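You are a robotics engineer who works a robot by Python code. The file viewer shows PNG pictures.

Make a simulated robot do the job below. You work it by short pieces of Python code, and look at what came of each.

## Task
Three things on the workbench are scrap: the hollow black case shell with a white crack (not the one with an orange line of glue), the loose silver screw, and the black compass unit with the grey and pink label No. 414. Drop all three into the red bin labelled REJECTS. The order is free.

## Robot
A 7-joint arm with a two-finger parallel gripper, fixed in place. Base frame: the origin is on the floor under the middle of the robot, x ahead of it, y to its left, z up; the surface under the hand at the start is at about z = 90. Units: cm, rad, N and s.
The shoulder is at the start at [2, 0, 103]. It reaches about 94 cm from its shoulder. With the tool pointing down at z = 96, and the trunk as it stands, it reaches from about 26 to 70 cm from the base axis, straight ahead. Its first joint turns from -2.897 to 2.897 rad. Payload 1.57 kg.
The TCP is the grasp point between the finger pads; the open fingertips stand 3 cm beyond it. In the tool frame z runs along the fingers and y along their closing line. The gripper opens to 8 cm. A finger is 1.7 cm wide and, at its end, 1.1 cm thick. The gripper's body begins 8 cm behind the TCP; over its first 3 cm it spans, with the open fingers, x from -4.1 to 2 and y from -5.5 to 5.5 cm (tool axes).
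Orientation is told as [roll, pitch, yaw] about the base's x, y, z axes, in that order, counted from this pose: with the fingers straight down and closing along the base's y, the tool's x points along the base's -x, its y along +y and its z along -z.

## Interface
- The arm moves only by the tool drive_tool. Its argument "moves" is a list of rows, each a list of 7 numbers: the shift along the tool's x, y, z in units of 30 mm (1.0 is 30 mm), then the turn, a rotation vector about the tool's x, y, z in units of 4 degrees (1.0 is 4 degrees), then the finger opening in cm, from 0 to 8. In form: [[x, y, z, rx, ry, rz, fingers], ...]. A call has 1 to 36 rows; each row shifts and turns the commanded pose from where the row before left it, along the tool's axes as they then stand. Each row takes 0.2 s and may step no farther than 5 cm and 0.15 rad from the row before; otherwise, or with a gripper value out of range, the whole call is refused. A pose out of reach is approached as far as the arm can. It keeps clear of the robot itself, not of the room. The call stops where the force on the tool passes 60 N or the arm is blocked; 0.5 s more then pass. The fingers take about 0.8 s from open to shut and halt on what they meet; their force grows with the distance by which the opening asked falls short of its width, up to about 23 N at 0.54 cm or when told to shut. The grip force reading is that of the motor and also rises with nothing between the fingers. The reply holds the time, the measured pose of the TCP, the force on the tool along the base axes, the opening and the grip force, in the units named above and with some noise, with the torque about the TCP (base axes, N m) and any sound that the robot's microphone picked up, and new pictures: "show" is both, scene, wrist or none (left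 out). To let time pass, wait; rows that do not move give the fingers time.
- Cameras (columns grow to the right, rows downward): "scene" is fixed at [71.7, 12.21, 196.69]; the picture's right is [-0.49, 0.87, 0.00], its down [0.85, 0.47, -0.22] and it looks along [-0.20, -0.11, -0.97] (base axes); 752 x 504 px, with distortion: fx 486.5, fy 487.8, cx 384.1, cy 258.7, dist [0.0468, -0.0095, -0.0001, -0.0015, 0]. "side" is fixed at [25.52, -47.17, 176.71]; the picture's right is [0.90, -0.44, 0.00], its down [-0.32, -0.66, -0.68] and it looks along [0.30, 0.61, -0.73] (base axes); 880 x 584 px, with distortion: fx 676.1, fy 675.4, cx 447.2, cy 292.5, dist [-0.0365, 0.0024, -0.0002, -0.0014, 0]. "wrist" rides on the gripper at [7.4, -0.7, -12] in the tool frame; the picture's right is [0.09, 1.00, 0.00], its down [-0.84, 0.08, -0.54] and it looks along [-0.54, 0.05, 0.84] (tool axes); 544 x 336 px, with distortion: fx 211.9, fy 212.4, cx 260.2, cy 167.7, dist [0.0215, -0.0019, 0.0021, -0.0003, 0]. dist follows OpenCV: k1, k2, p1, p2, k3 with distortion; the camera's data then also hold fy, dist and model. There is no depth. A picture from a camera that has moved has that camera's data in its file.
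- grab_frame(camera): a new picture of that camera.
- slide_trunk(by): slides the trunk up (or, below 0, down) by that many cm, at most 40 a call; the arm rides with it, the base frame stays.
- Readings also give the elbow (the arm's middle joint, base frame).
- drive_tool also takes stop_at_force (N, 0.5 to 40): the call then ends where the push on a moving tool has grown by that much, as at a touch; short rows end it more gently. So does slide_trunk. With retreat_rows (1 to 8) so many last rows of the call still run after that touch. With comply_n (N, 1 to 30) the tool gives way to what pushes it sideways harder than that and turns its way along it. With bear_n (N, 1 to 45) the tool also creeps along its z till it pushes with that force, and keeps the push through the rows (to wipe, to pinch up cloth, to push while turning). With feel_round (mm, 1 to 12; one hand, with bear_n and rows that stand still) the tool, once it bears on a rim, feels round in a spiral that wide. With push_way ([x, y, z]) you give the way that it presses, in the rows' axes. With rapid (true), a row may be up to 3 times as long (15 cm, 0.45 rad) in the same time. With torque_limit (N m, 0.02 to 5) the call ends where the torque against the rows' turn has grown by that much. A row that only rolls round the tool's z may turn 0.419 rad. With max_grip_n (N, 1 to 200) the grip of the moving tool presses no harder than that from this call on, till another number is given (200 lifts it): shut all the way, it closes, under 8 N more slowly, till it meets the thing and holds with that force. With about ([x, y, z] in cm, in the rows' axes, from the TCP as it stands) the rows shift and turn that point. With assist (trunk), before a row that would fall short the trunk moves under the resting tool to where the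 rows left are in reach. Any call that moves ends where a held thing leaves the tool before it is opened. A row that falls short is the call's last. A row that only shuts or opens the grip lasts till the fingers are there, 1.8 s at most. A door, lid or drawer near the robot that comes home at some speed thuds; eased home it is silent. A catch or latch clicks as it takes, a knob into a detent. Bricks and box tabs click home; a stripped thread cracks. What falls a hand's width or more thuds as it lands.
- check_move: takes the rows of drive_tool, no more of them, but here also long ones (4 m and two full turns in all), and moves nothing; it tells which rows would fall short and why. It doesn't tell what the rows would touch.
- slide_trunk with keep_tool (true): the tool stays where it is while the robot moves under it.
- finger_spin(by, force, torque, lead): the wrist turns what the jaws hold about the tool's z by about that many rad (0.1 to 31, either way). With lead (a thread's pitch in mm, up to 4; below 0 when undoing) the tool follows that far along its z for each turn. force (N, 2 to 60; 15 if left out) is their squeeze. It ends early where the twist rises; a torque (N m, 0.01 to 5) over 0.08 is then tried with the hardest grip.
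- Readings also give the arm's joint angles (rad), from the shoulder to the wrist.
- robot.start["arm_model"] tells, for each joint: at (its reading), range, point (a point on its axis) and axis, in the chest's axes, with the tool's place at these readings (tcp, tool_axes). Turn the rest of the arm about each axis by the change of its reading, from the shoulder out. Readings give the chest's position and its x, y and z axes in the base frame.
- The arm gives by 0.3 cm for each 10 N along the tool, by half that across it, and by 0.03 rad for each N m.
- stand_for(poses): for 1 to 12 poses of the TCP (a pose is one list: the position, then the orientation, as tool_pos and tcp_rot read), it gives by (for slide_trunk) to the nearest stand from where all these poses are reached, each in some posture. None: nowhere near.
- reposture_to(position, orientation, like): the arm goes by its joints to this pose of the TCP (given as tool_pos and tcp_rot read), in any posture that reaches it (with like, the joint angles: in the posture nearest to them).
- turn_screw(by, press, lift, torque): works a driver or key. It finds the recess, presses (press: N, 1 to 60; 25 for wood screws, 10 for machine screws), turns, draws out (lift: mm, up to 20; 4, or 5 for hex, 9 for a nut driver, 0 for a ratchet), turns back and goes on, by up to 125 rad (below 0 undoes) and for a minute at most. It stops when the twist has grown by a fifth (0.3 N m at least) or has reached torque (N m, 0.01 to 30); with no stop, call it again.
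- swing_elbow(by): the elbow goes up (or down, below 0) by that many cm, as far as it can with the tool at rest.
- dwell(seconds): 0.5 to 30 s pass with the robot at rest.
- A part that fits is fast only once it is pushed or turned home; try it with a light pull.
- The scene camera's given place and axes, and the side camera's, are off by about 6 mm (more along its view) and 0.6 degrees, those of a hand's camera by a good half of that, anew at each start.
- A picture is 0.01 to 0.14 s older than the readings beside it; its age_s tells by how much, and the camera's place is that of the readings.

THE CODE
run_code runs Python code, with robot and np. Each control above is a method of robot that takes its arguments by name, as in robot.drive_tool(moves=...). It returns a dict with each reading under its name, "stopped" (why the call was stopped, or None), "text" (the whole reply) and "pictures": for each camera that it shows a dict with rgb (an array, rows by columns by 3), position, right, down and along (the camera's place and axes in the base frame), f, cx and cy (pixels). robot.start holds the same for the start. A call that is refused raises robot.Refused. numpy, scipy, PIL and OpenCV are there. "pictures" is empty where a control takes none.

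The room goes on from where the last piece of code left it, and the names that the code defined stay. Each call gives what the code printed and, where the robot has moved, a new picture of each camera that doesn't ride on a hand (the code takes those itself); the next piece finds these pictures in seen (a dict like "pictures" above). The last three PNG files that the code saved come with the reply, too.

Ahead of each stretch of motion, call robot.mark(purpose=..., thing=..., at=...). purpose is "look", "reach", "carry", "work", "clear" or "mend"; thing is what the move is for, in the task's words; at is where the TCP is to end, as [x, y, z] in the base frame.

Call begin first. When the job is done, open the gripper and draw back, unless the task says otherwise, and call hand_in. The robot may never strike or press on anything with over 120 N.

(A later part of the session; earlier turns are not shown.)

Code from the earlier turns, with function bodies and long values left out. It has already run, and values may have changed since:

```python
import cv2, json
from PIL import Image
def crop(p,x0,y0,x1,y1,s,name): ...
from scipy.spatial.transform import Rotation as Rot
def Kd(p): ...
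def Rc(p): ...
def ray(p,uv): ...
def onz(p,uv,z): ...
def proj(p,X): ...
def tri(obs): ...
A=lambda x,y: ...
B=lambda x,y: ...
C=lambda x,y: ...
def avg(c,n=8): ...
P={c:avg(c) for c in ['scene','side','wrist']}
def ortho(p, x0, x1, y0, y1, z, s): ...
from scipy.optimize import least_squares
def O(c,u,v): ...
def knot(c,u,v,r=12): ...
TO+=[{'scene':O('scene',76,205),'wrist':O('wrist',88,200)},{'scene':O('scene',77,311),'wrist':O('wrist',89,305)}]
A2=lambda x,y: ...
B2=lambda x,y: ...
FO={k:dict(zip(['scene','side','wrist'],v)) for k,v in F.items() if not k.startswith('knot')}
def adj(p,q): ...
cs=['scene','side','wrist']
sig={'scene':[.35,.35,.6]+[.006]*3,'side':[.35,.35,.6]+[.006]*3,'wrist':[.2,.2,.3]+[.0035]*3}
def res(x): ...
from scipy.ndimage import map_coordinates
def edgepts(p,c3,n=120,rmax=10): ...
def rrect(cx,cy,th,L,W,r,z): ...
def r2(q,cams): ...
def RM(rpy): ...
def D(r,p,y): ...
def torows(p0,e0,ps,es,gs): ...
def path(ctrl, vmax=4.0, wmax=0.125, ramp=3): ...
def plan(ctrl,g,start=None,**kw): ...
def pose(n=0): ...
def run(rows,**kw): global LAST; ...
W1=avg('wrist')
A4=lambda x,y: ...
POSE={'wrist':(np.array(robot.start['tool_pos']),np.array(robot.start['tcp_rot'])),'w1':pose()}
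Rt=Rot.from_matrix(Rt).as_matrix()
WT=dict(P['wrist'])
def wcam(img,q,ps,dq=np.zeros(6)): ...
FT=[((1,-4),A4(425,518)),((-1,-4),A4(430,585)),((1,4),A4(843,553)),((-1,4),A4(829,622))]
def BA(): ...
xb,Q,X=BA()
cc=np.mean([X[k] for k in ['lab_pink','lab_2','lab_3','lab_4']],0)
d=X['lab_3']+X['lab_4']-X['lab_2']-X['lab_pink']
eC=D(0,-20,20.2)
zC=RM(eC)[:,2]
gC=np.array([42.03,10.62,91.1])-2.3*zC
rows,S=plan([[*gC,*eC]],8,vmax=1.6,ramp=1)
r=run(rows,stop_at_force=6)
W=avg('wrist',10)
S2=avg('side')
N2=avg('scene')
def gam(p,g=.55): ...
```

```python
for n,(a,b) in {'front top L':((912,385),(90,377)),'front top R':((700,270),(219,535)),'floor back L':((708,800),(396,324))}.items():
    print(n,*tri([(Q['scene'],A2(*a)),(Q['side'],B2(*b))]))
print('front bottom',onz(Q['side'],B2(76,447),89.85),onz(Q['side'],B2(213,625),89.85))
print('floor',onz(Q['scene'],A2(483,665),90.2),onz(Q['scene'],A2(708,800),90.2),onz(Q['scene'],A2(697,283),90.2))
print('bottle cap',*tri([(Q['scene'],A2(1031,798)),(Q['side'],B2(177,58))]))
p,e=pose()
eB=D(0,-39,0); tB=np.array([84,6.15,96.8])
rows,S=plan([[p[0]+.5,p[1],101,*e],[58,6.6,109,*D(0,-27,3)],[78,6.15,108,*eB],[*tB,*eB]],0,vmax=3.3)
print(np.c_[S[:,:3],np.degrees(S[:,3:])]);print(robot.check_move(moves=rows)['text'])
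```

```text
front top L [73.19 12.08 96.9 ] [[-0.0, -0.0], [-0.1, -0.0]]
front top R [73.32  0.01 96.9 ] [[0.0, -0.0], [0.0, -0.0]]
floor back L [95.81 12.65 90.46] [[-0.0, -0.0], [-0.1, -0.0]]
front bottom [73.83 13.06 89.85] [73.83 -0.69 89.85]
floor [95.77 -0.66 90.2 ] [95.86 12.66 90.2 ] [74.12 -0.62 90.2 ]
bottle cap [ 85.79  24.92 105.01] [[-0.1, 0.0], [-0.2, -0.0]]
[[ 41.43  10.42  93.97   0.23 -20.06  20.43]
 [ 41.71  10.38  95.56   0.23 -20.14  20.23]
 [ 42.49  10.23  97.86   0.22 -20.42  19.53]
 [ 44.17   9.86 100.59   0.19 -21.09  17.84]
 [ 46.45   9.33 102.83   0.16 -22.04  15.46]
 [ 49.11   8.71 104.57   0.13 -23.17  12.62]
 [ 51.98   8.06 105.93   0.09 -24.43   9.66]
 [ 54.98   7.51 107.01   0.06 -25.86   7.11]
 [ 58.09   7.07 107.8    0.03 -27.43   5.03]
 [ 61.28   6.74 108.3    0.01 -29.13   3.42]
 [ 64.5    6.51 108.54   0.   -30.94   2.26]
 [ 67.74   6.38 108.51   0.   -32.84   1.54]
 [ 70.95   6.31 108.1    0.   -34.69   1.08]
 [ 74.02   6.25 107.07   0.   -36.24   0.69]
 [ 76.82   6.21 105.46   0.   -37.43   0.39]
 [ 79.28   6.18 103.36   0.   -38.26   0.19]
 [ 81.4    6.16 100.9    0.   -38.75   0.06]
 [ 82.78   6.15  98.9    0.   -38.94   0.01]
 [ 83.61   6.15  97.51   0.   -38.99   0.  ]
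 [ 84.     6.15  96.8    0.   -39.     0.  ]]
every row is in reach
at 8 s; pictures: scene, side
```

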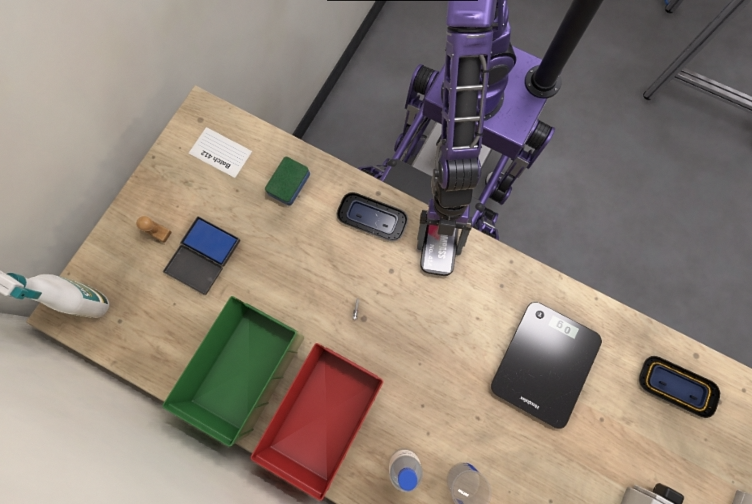

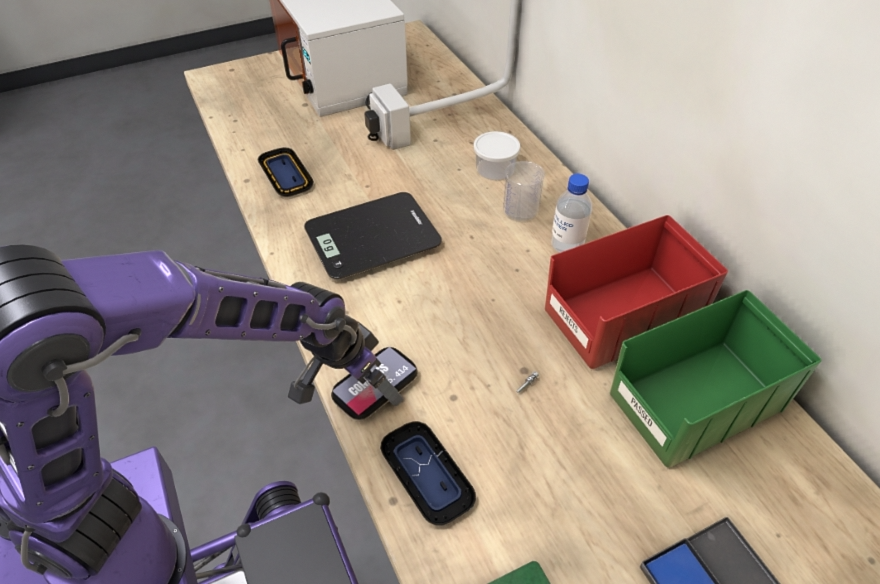

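```python
tB=np.array([84,6.1,96.6])
rows,S=plan([[p[0]+.5,p[1],101,*e],[57,6.5,108,*D(0,-27,2)],[74,6.1,108,*eB],[80.3,6.1,102.3,*eB]],0,vmax=3.3)
robot.mark(purpose='carry',thing='black compass unit No. 414',at=tB.tolist())
run(rows)
W=avg('wrist',4);crop(W,0,0,544,336,2,'a.png')
crop(avg('side',3),440,130,760,400,3,'b.png')
crop(avg('scene',3),220,280,440,504,4,'c.png')
```

```text
clock: 10.2
tool_pos: [55.57, 7.31, 106.89]
tcp_rot: [0.001, -0.467, 0.086]
ft_force: [-0.8, 0.4, -0.3]
ft_torque: [-0.01, -0.01, 0.0]
grip_width: 0.69
finger_force: 0.0
joint angles: [0.702, 0.33, 1.031, 1.785, -0.513, 0.766, 0.45]
elbow: [14.11, -6.26, 136.69]
joints allow a turn about the tool's z of: [2.793, -3.84]
trunk travel left (down, up): [-4.5, 7.0]
chest position: [0.02, -0.08, 103.02]
chest axes: [[1.0, 0.0, 0.0003], [0.0, 1.0, -0.0001], [-0.0003, 0.0001, 1.0]]
heard: thud
stopped in row 9: the held thing left the tool; the commanded pose is now the measured one
at 10 s; pictures: scene, side, a.png, b.png, c.png
```

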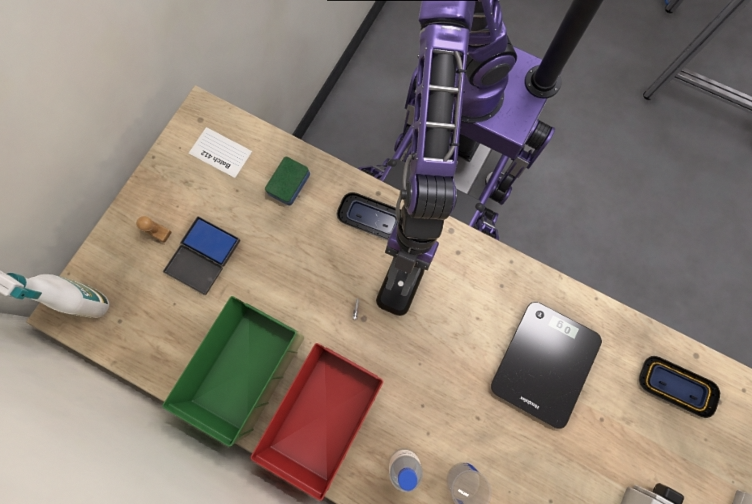

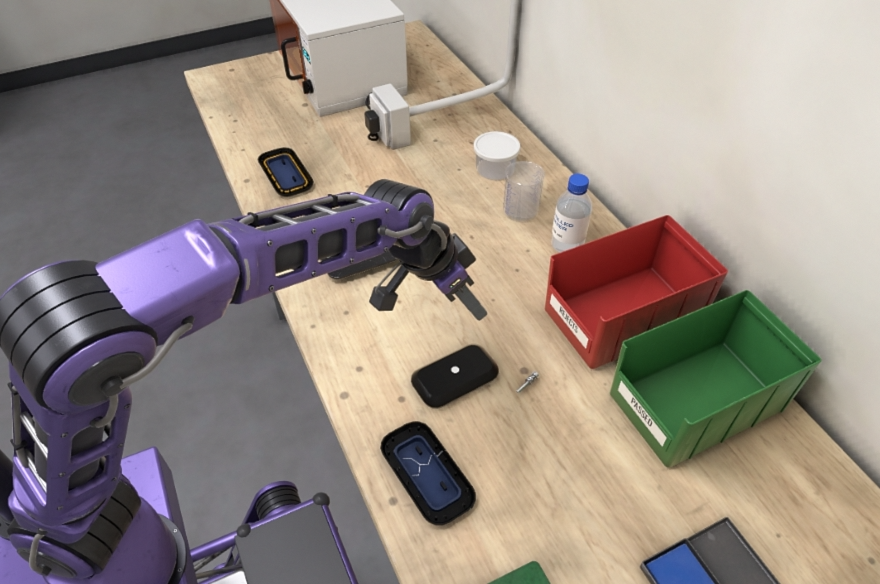

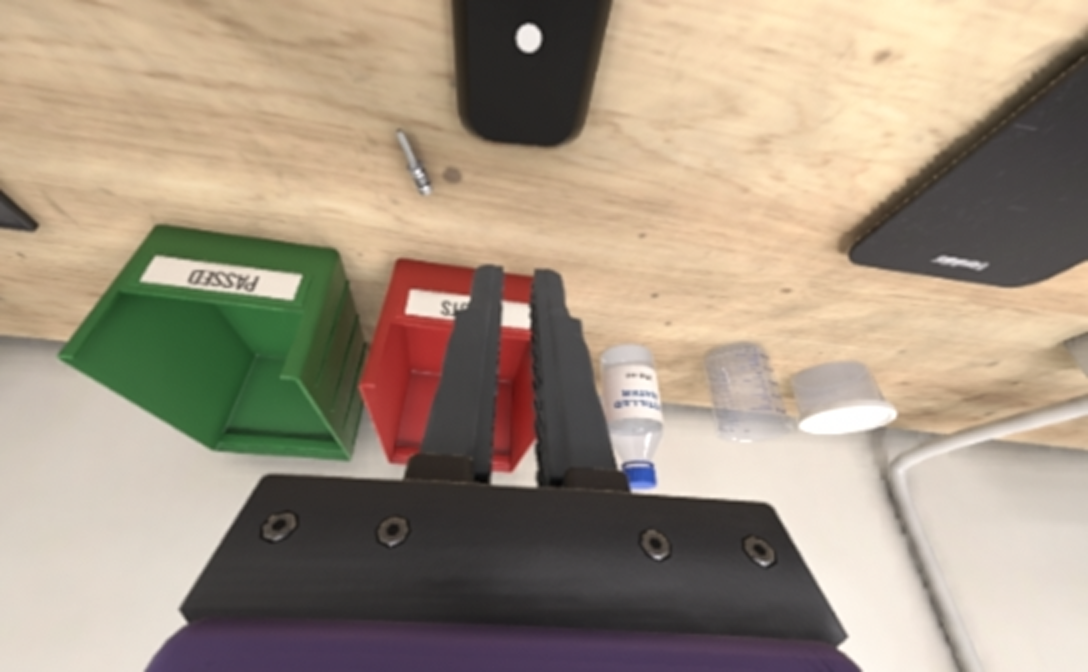

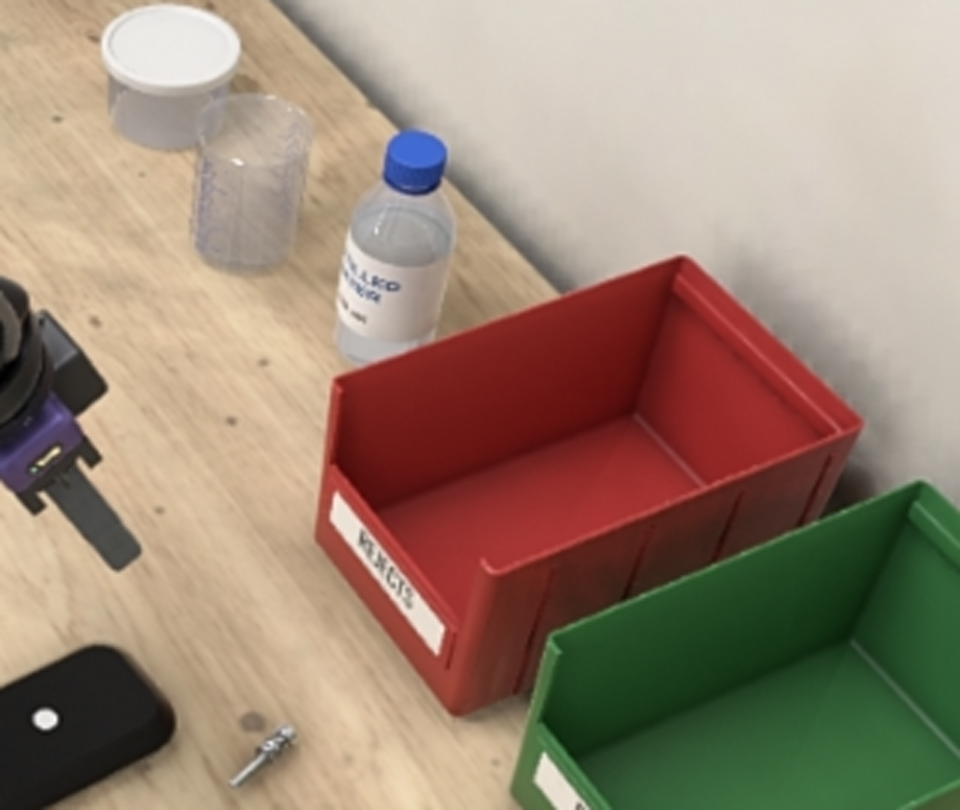

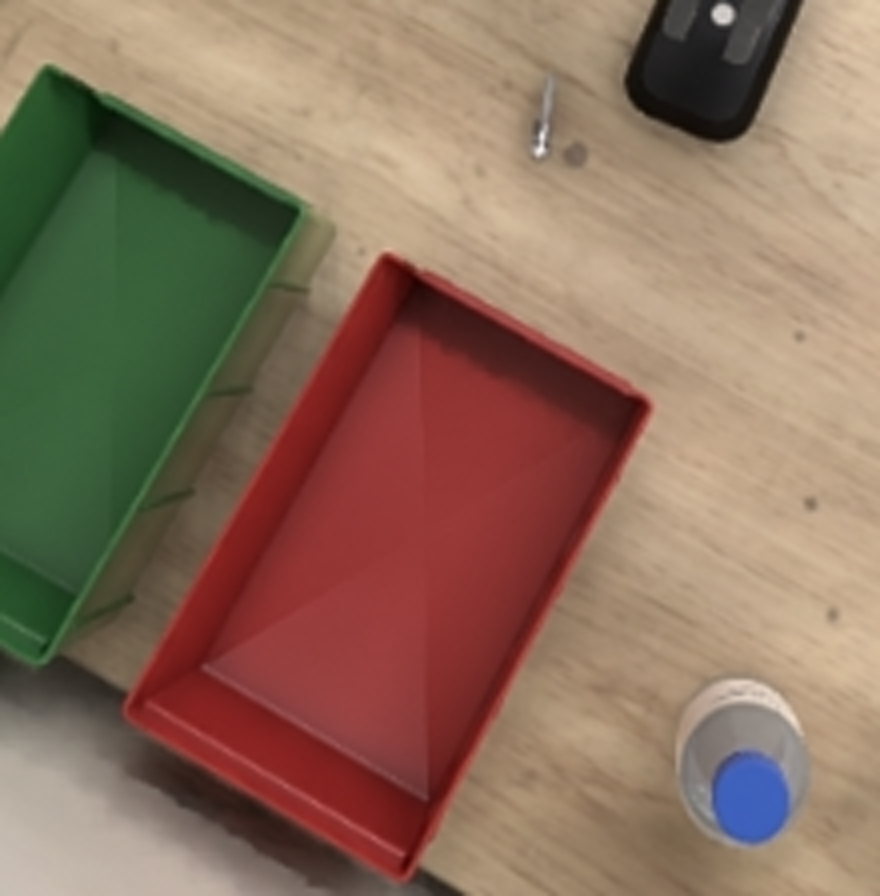

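```python
W3=avg('wrist',10);S3=avg('side',10);N3=avg('scene',10)
def upd(c,img): r=dict(Q[c]);r['rgb']=img['rgb'];return r
q3={'scene':upd('scene',N3),'side':upd('side',S3),'wrist':wcam(W3,xb[12:18],pose())}
crop(gam(S3,.45),400,332,510,417,11,'a.png')
crop(gam(W3,.45),185,0,325,105,9,'b.png')
Image.fromarray(gam({'rgb':np.hstack([ortho(q3[c],44,68,-2,16,91.5,28) for c in cs])},.6)['rgb']).save('c.png')
print(tri([(q3['scene'],(400.3,283.2)),(q3['side'],(454.8,369.5)),(q3['wrist'],C(528.5,38))]))
```

```text
(array([53.79,  7.02, 92.02]), [[-0.3, -0.1], [0.2, -0.4], [0.5, -0.8]])
at 10 s; pictures: a.png, b.png, c.png
```

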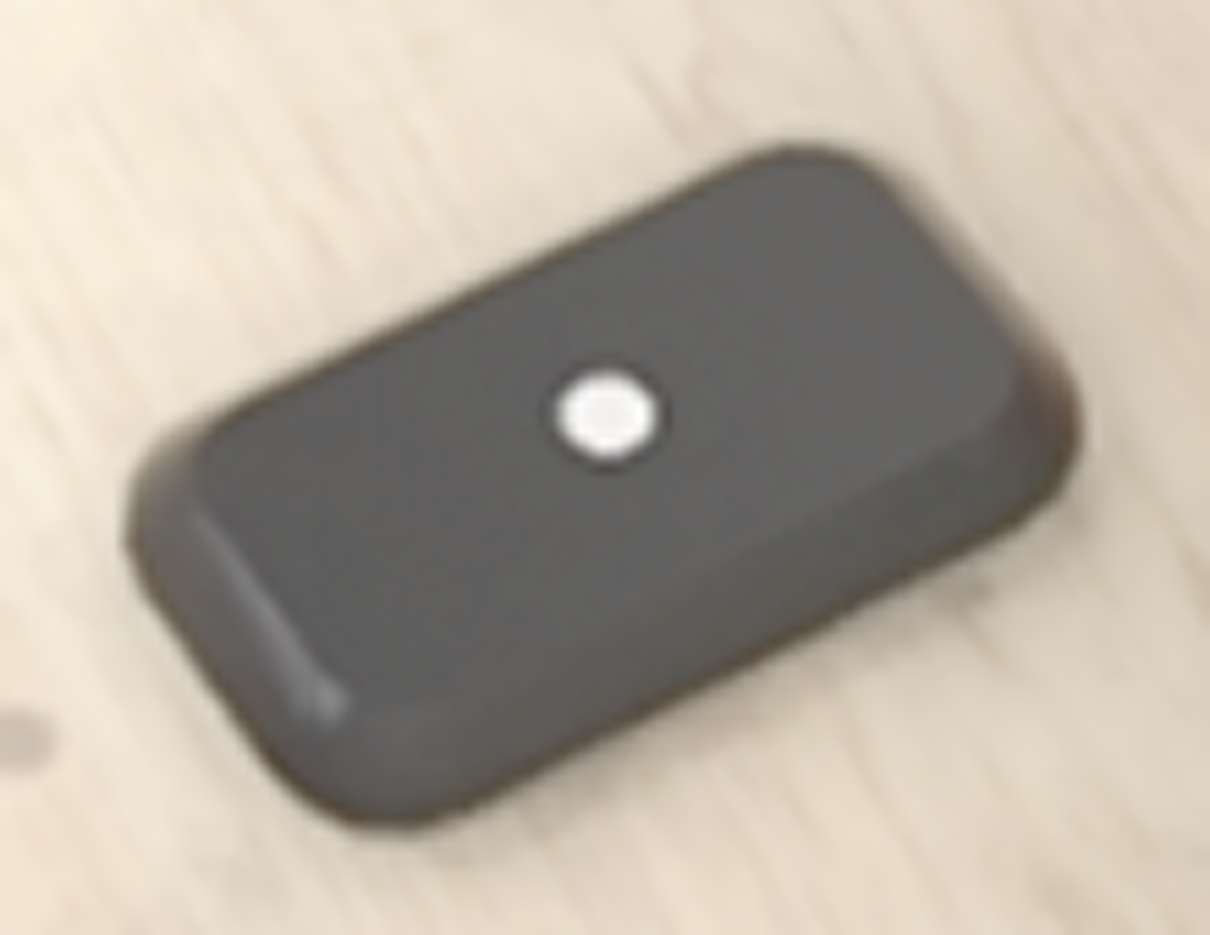

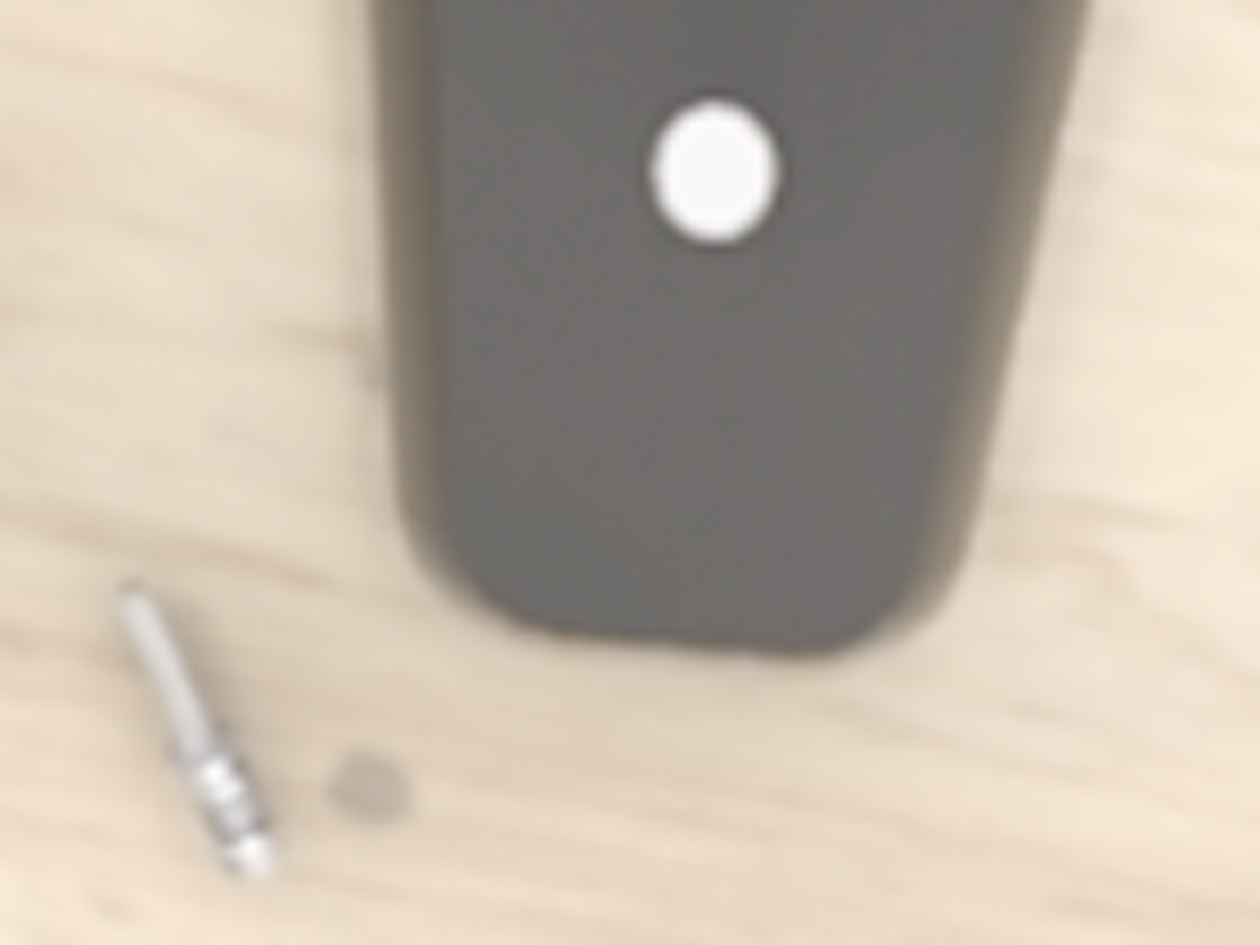

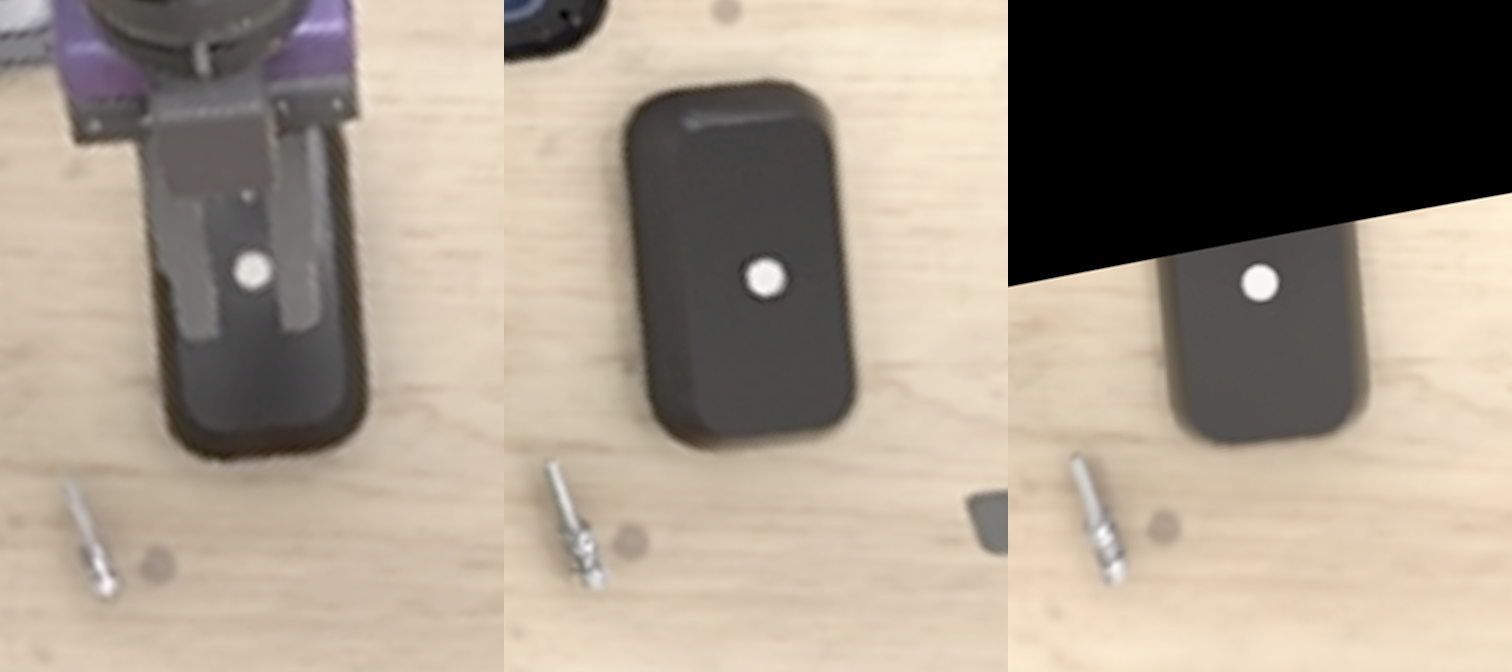

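```python
def outline(p,c3,th,L,W,n=160,skip=None):
    g=p['rgb'][...,0].astype(float); out=[]
    b=rrect(c3[0],c3[1],th,L,W,2,c3[2]); b=np.r_[b,b[:1]]; d=np.r_[0,np.cumsum(np.linalg.norm(np.diff(b,axis=0),axis=1))]
    u=np.linspace(0,d[-1],n,endpoint=False); pts=np.array([np.interp(u,d,b[:,j]) for j in range(3)]).T
    tn=np.roll(pts,-1,0)-np.roll(pts,1,0); nn=np.c_[tn[:,1],-tn[:,0],0*tn[:,0]]; nn/=np.linalg.norm(nn,axis=1)[:,None]
    for x_,n_ in zip(pts,nn):
        rr=np.arange(1.3,-1.0,-.01); uv=proj(p,x_+np.outer(rr,n_))
        if uv.min()<1: continue
        v=map_coordinates(g,[uv[:,1],uv[:,0]],order=1)
        if v[0]<140 or v.min()>90: continue
        j=np.argmax(v<108); out.append(uv[j])
    return np.array(out)
ZT=89.85
up=[(Q[c],outline(Q[c],[42,10.64,91.5],np.radians(20.2),13,7.2)) for c in ['side','wrist','w1']]
dn=[(q3[c],outline(q3[c],[53.8,7.0,91],np.radians(5),13,7.2)) for c in cs]
print([len(e) for _,e in up+dn])
def body(cx,cy,th,q,flip):
    L,W,r,h1,h2,i0,i2=q; H=2.08
    lay=[(0,i0),(h1,0),(h2,0),(H,i2)]
    return np.vstack([rrect(cx,cy,th,L-2*i,W-2*i,max(r-i,.3),ZT+(H-h if flip else h)) for h,i in lay])
def r3(x,h1=0,i0=0):
    q=[x[6],x[7],x[8],h1,x[9],i0,x[10]];r=[]
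    for obs,pp,fl in [(up,x[:3],True),(dn,x[3:6],False)]:
        for cam,E_ in obs:
            h=cv2.convexHull(proj(cam,body(*pp,q,fl)).astype(np.float32))
            r+=[cv2.pointPolygonTest(h,(float(u),float(v)),True) for u,v in E_]
    return np.array(r)
for h1,i0 in [(0,0),(.3,.15),(.5,.25)]:
    s=least_squares(r3,[42,10.64,.353,53.8,7,.09,13,7.3,2,1.1,.8],args=(h1,i0),diff_step=1e-3,loss='soft_l1',f_scale=.3);print(h1,i0,s.x,np.degrees(s.x[5]),s.cost)
crop(gam(W3,.5),190,120,330,260,7,'a.png')
crop(gam(W1,.5),130,115,400,260,5,'b.png')
im=np.clip(S3['rgb'].astype(float)*4.5,0,255).astype(np.uint8);crop({'rgb':im},400,332,510,417,11,'c.png')
```

```text
[137, 142, 148, 126, 158, 87]
0 0 [41.97 10.52  0.34 53.81  6.97  0.08 12.71  7.22  1.87  1.17  0.8 ] 4.853146025585732 91.12560209800235
0.3 0.15 [42.   10.58  0.35 53.79  6.95  0.09 12.87  7.32  1.97  1.1   0.78] 5.020607732127415 73.85698116083722
0.5 0.25 [42.02 10.61  0.35 53.77  6.94  0.09 12.98  7.4   2.05  1.04  0.83] 5.131292461243334 73.2510445056958
at 10 s; pictures: a.png, b.png, c.png
```

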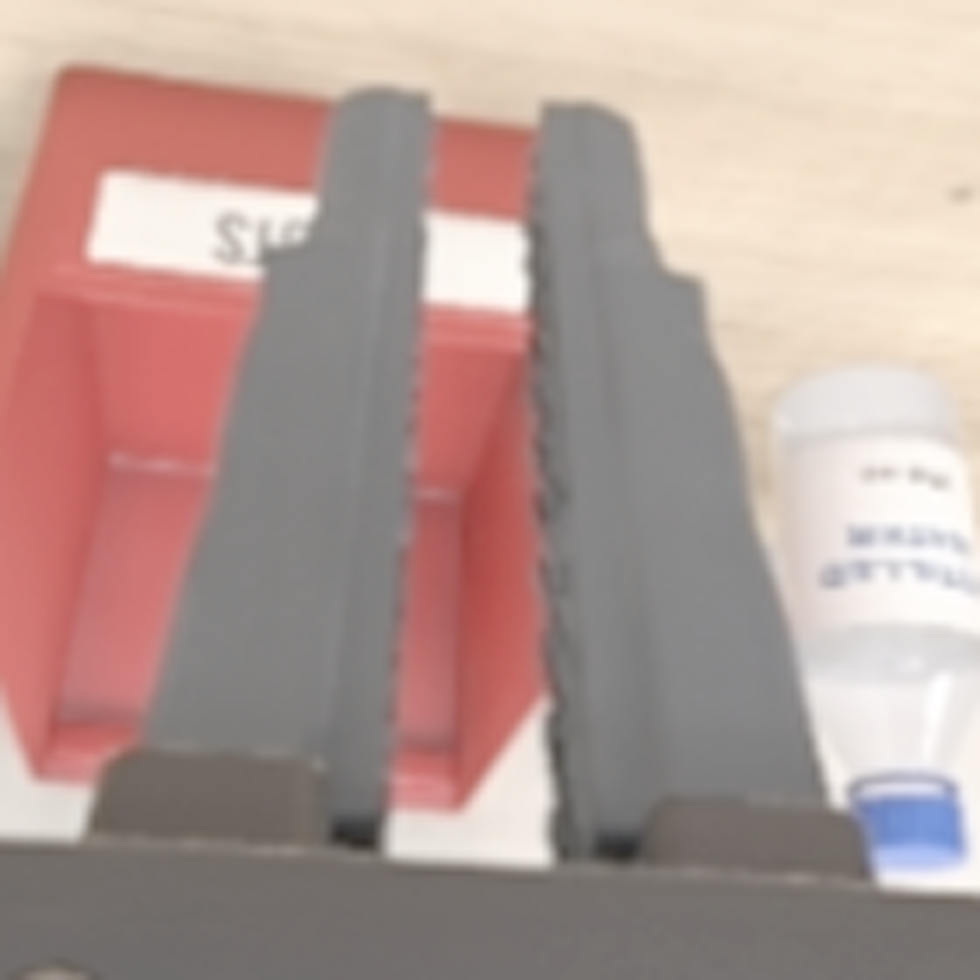

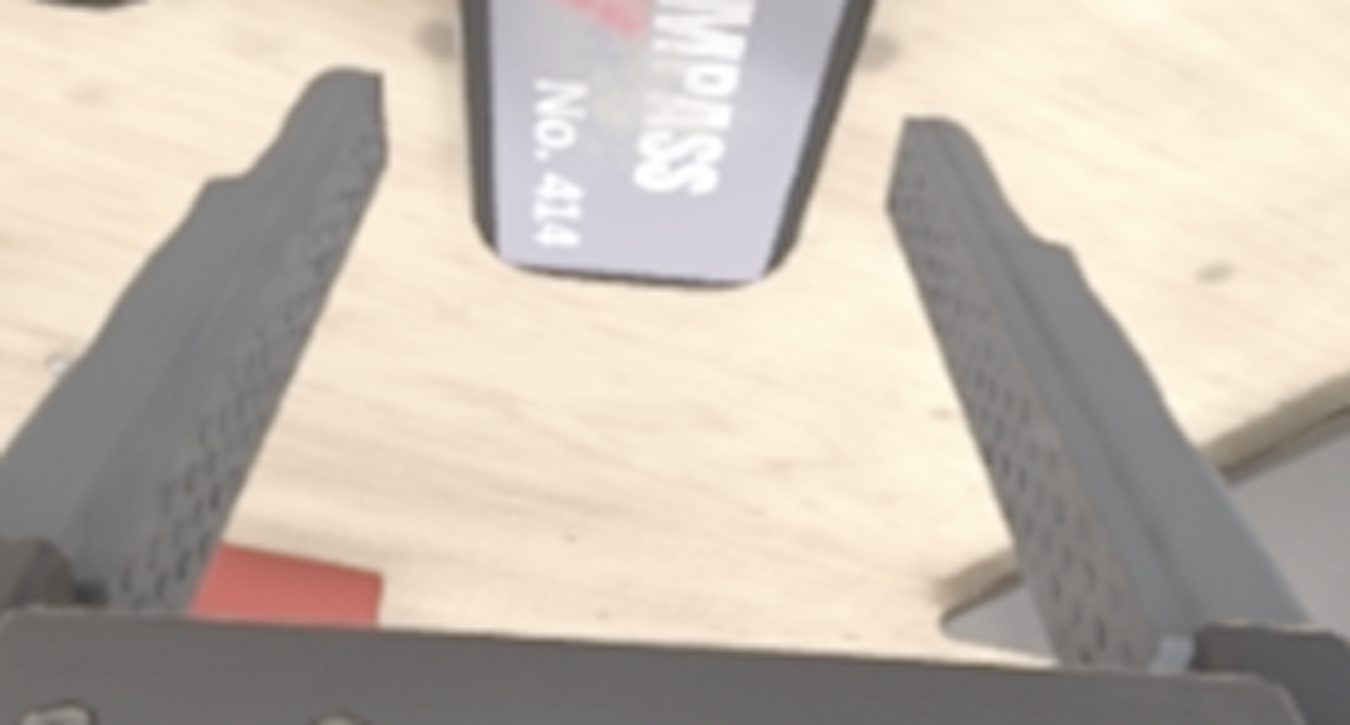

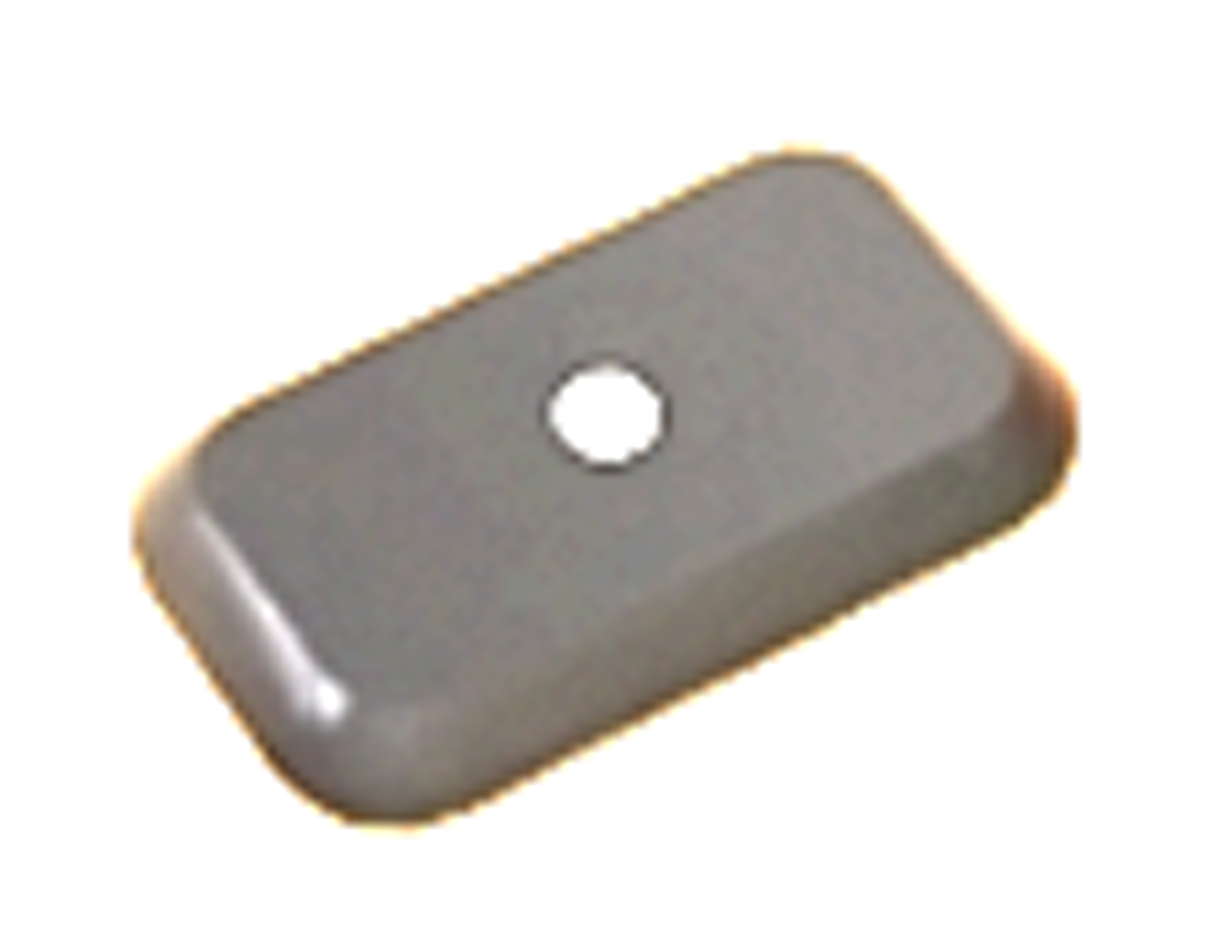

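```python
A3=lambda x,y:(100+(x+.5)/3-.5,(y+.5)/3-.5)
pg=(np.array([41.36,10.44,93.16]),np.array([.004,-.35,.357]))
cg=wcam(W3,xb[12:18],pg)
lab=np.array([X[k] for k in ['lab_pink','lab_2','lab_3','lab_4']]);lc=lab.mean(0)
uv=np.array([A3(330,229),A3(677,264),A3(557,590),A3(364,578)])
uvs=np.array([(325+(x_+.5)/9-.5,335+(y_+.5)/9-.5) for x_,y_ in [(301,724),(68,508),(583,108),(822,302)]])
f=lambda q:np.r_[(proj(cg,(lab-lc)@Rot.from_rotvec(q[3:]).as_matrix().T+lc+q[:3])-uv).ravel(),.5*(proj(Q['side'],(lab-lc)@Rot.from_rotvec(q[3:]).as_matrix().T+lc+q[:3])-uvs).ravel()]
s=least_squares(f,np.zeros(6));print(s.x[:3],np.degrees(s.x[3:]),s.fun)
Lt=((lab-lc)@Rot.from_rotvec(s.x[3:]).as_matrix().T+lc+s.x[:3]-pg[0])@RM(pg[1]);print(Lt,Lt.mean(0))
# finger tip check from side camera
for nm,img,ps,g in [('a',S3,pose(),1.25),('b',S2,pg,7.53)]:
    R=RM(ps[1]);pts=[ps[0]+R@np.array([sx*.85,-(g/2+t),3]) for sx in(1,-1) for t in (0,1.1)]
    uv_=proj(Q['side'],pts);c0=uv_.mean(0).astype(int)-[40,50]
    im=cv2.resize(gam(img,.6)['rgb'][c0[1]:c0[1]+70,c0[0]:c0[0]+70],None,fx=12,fy=12,interpolation=cv2.INTER_CUBIC)
    for u in uv_: cv2.circle(im,tuple(((u-c0+.5)*12).astype(int).tolist()),4,(255,0,0),-1)
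    Image.fromarray(im).save(nm+'.png')
im=np.clip(W1['rgb'].astype(float)*4,0,255).astype(np.uint8);crop({'rgb':im},205,40,330,180,8,'c.png')
```

```text
[0.02 0.14 0.  ] [-0.5  -0.19  0.09] [-0.03 -0.24 -0.12  0.14 -0.33 -0.19  0.31  0.19 -0.04 -0.43  0.03 -0.33
 -0.28 -0.1  -0.28 -0.14]
[[ 5.2  -2.87 -0.65]
 [ 5.13  3.1  -0.45]
 [-5.7   3.08  3.52]
 [-5.66 -2.97  3.37]] [-0.26  0.08  1.45]
at 10 s; pictures: a.png, b.png, c.png
```

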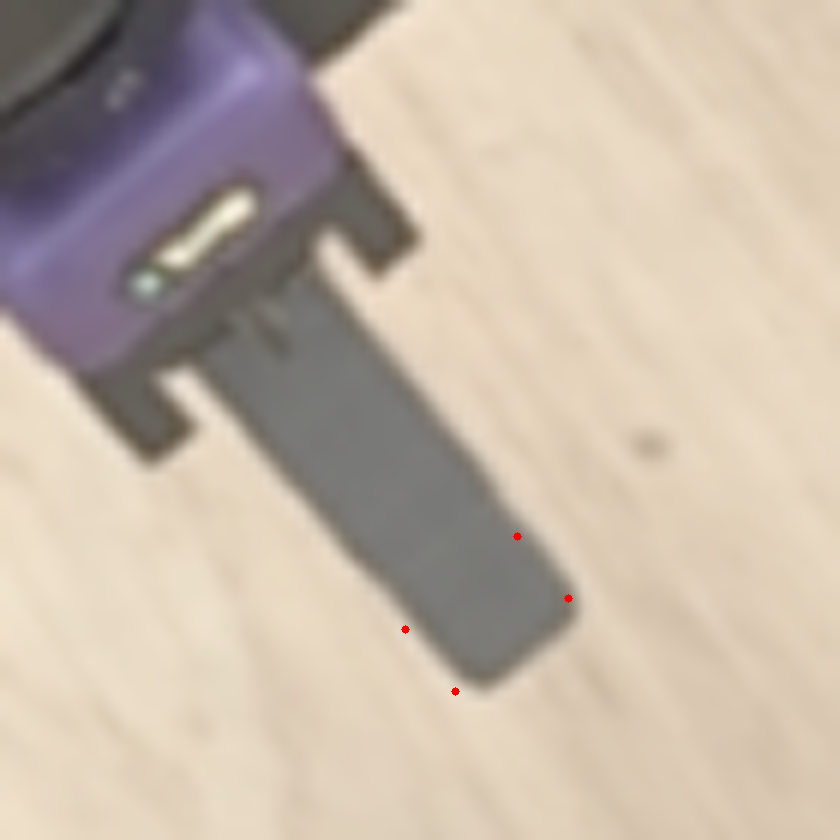

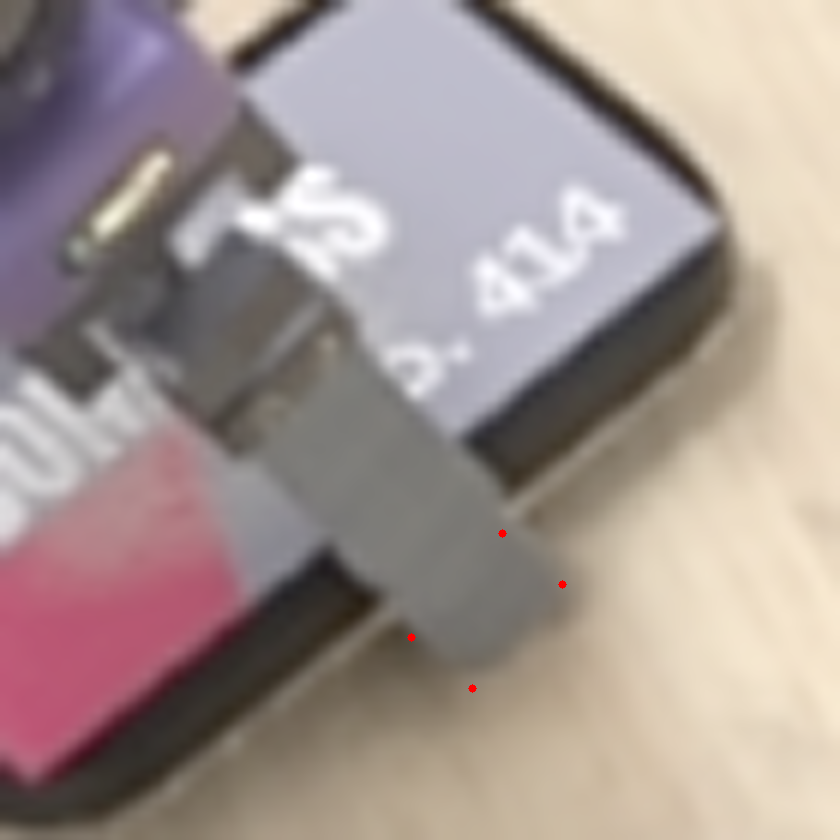

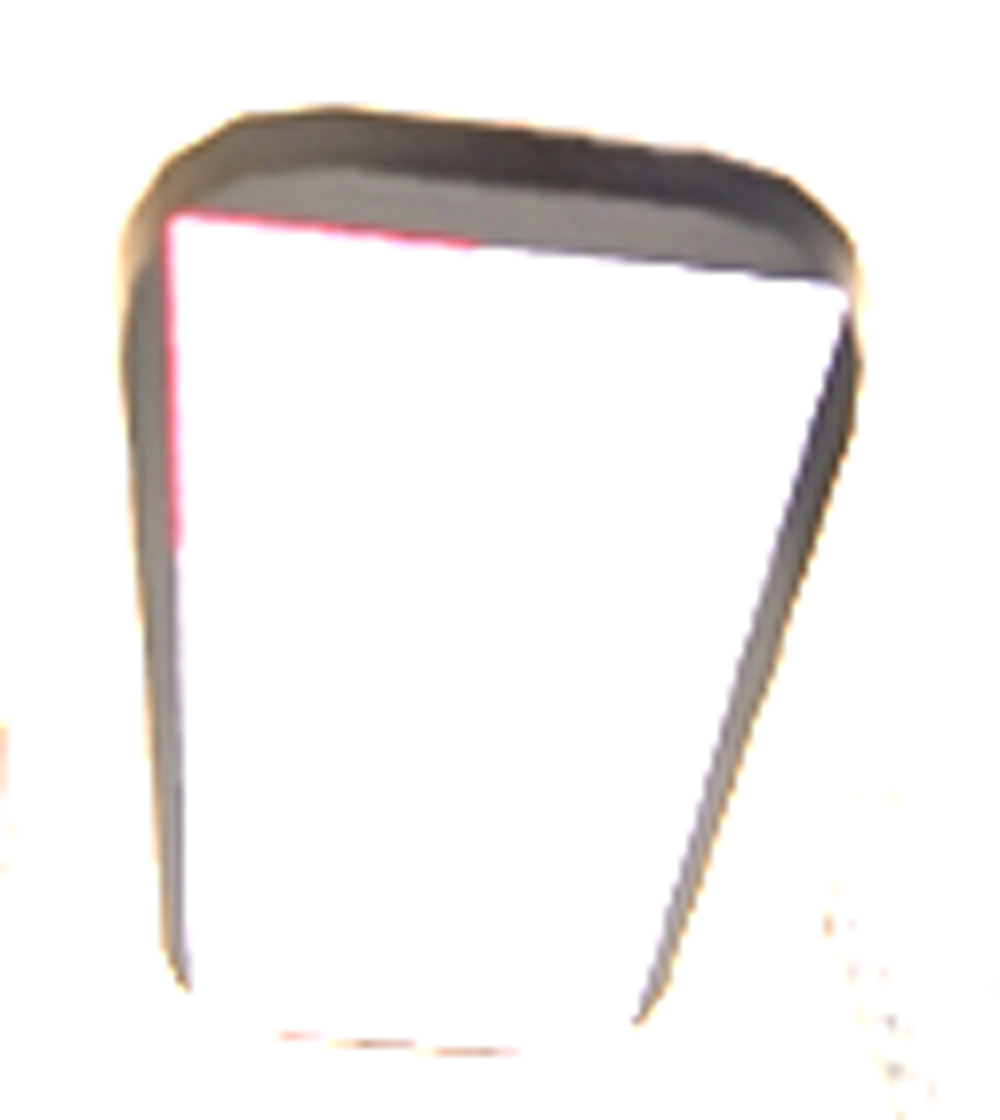

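```python
eC=D(0,0,5.1); gC=np.array([53.78,6.96,92.92])
rows,S=plan([[53.8,6.96,101.5,*eC],[53.78,6.96,96.3,*eC]],8,vmax=2.5,wmax=.11,ramp=2)
print(len(rows),robot.check_move(moves=rows)['text'])
robot.mark(purpose='mend',thing='black compass unit No. 414',at=gC.tolist())
run(rows)
W4=avg('wrist',8);c4=wcam(W4,xb[12:18],pose())
crop(W4,100,0,440,250,3,'a.png')
m=(W4['rgb'].min(2)>170).astype(np.uint8);n,l,st,ce=cv2.connectedComponentsWithStats(m)
pr=proj(c4,[53.79,7,91.95])[0];i=np.argmin(np.linalg.norm(ce-pr,axis=1));print(ce[i],st[i],onz(c4,ce[i],91.95))
Image.fromarray(gam({'rgb':ortho(c4,44,68,-2,16,90.9,40)},.6)['rgb']).save('b.png')
```

```text
8 every row is in reach
clock: 12.2
tool_pos: [53.7, 7.08, 96.12]
tcp_rot: [-0.001, -0.001, 0.089]
ft_force: [-0.5, 0.3, 0.4]
ft_torque: [-0.03, 0.01, -0.01]
grip_width: 7.99
finger_force: 0.0
joint angles: [0.483, 0.656, 0.899, 1.607, -0.553, 1.147, 0.459]
elbow: [24.35, -8.68, 130.5]
joints allow a turn about the tool's z of: [2.967, -3.84]
trunk travel left (down, up): [-4.5, 7.0]
chest position: [0.05, -0.09, 103.05]
chest axes: [[1.0, 0.0, -0.0001], [0.0, 1.0, 0.0001], [0.0001, -0.0001, 1.0]]
[257.38 134.74] [251 129  14  13 137] [53.61  6.99 91.95]
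at 12 s; pictures: scene, side, a.png, b.png
```

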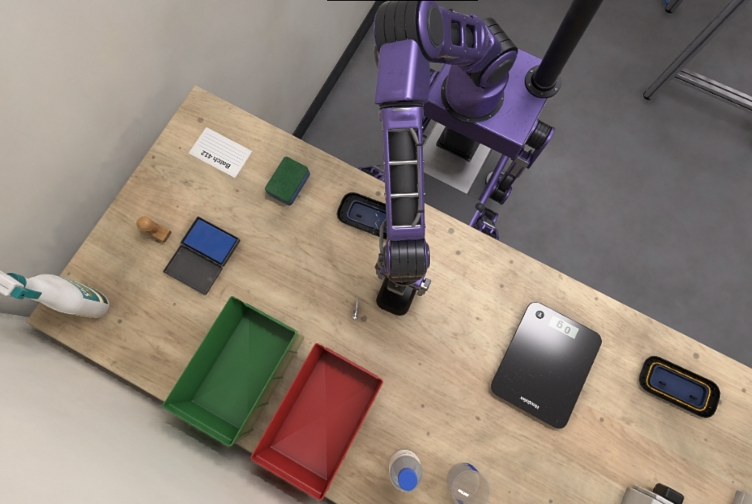

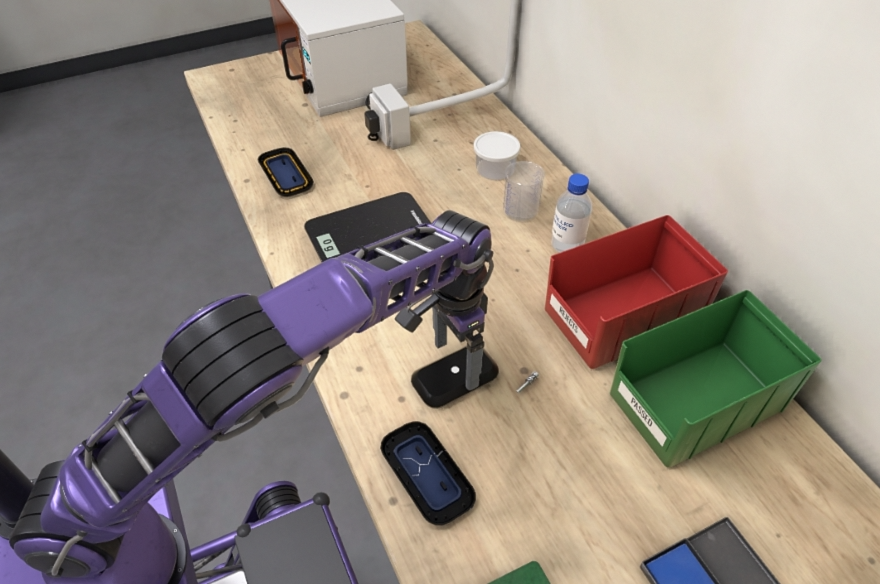

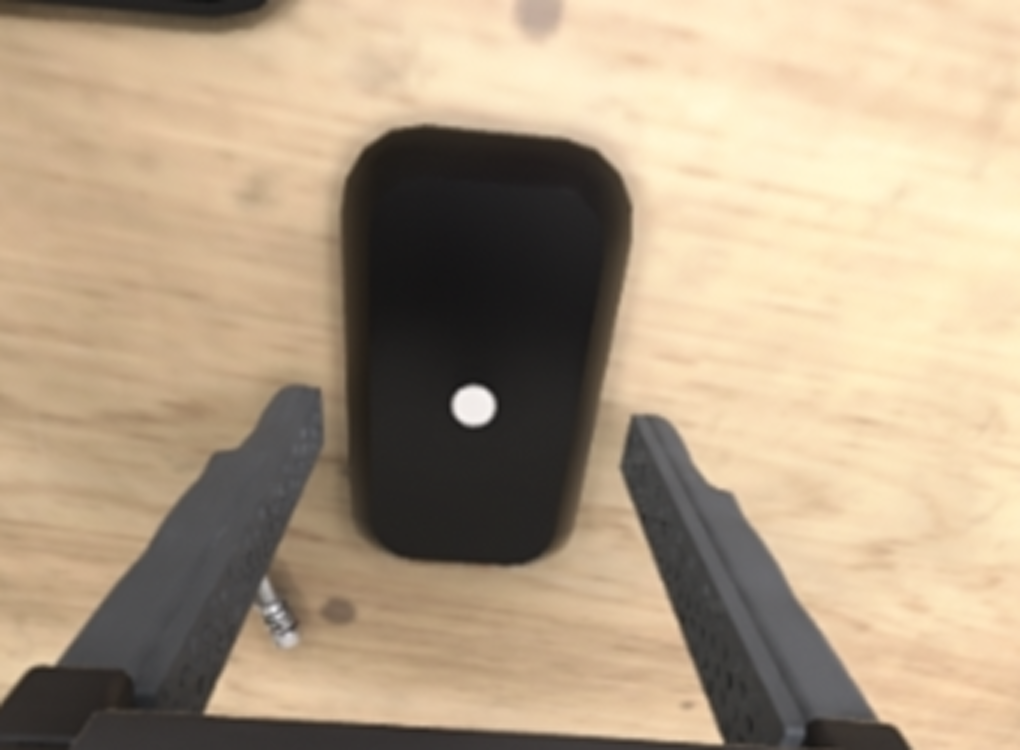

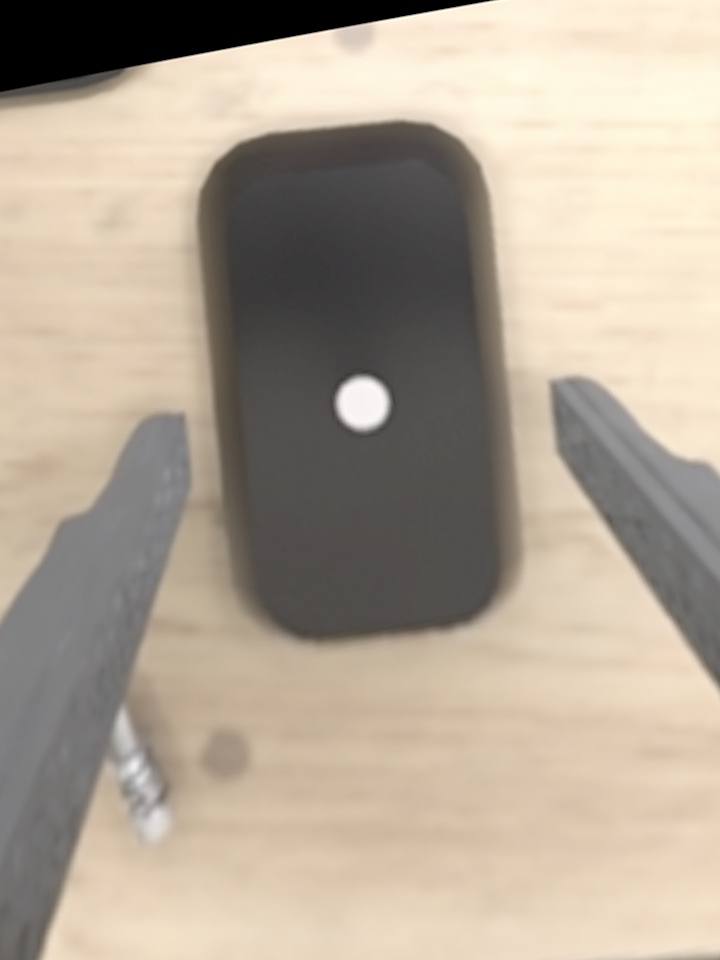

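```python
p,e=pose()
zs=[95.4,94.6,93.9,93.45,93.2,93.05,92.92,92.8]
ps=[np.array([53.68,7.0,z]) for z in zs]
r=run(torows(p,e,ps,[eC]*len(ps),[8]*len(ps)),stop_at_force=2.5)
W5=avg('wrist',6);crop(gam(W5,.7),100,0,440,250,3,'a.png')
crop(gam(avg('side',6),.6),400,332,520,432,9,'b.png')
```

```text
clock: 14.2
tool_pos: [53.92, 6.73, 92.94]
tcp_rot: [-0.001, -0.003, 0.087]
ft_force: [-0.5, -0.3, 0.0]
ft_torque: [-0.03, 0.01, -0.01]
grip_width: 7.99
finger_force: 0.0
joint angles: [0.468, 0.691, 0.862, 1.642, -0.581, 1.08, 0.475]
elbow: [25.03, -8.51, 129.4]
joints allow a turn about the tool's z of: [3.665, -3.84]
trunk travel left (down, up): [-4.5, 7.0]
chest position: [0.04, -0.08, 103.05]
chest axes: [[1.0, 0.0, 0.0], [0.0, 1.0, 0.0], [0.0, 0.0, 1.0]]
at 14 s; pictures: scene, side, a.png, b.png
```

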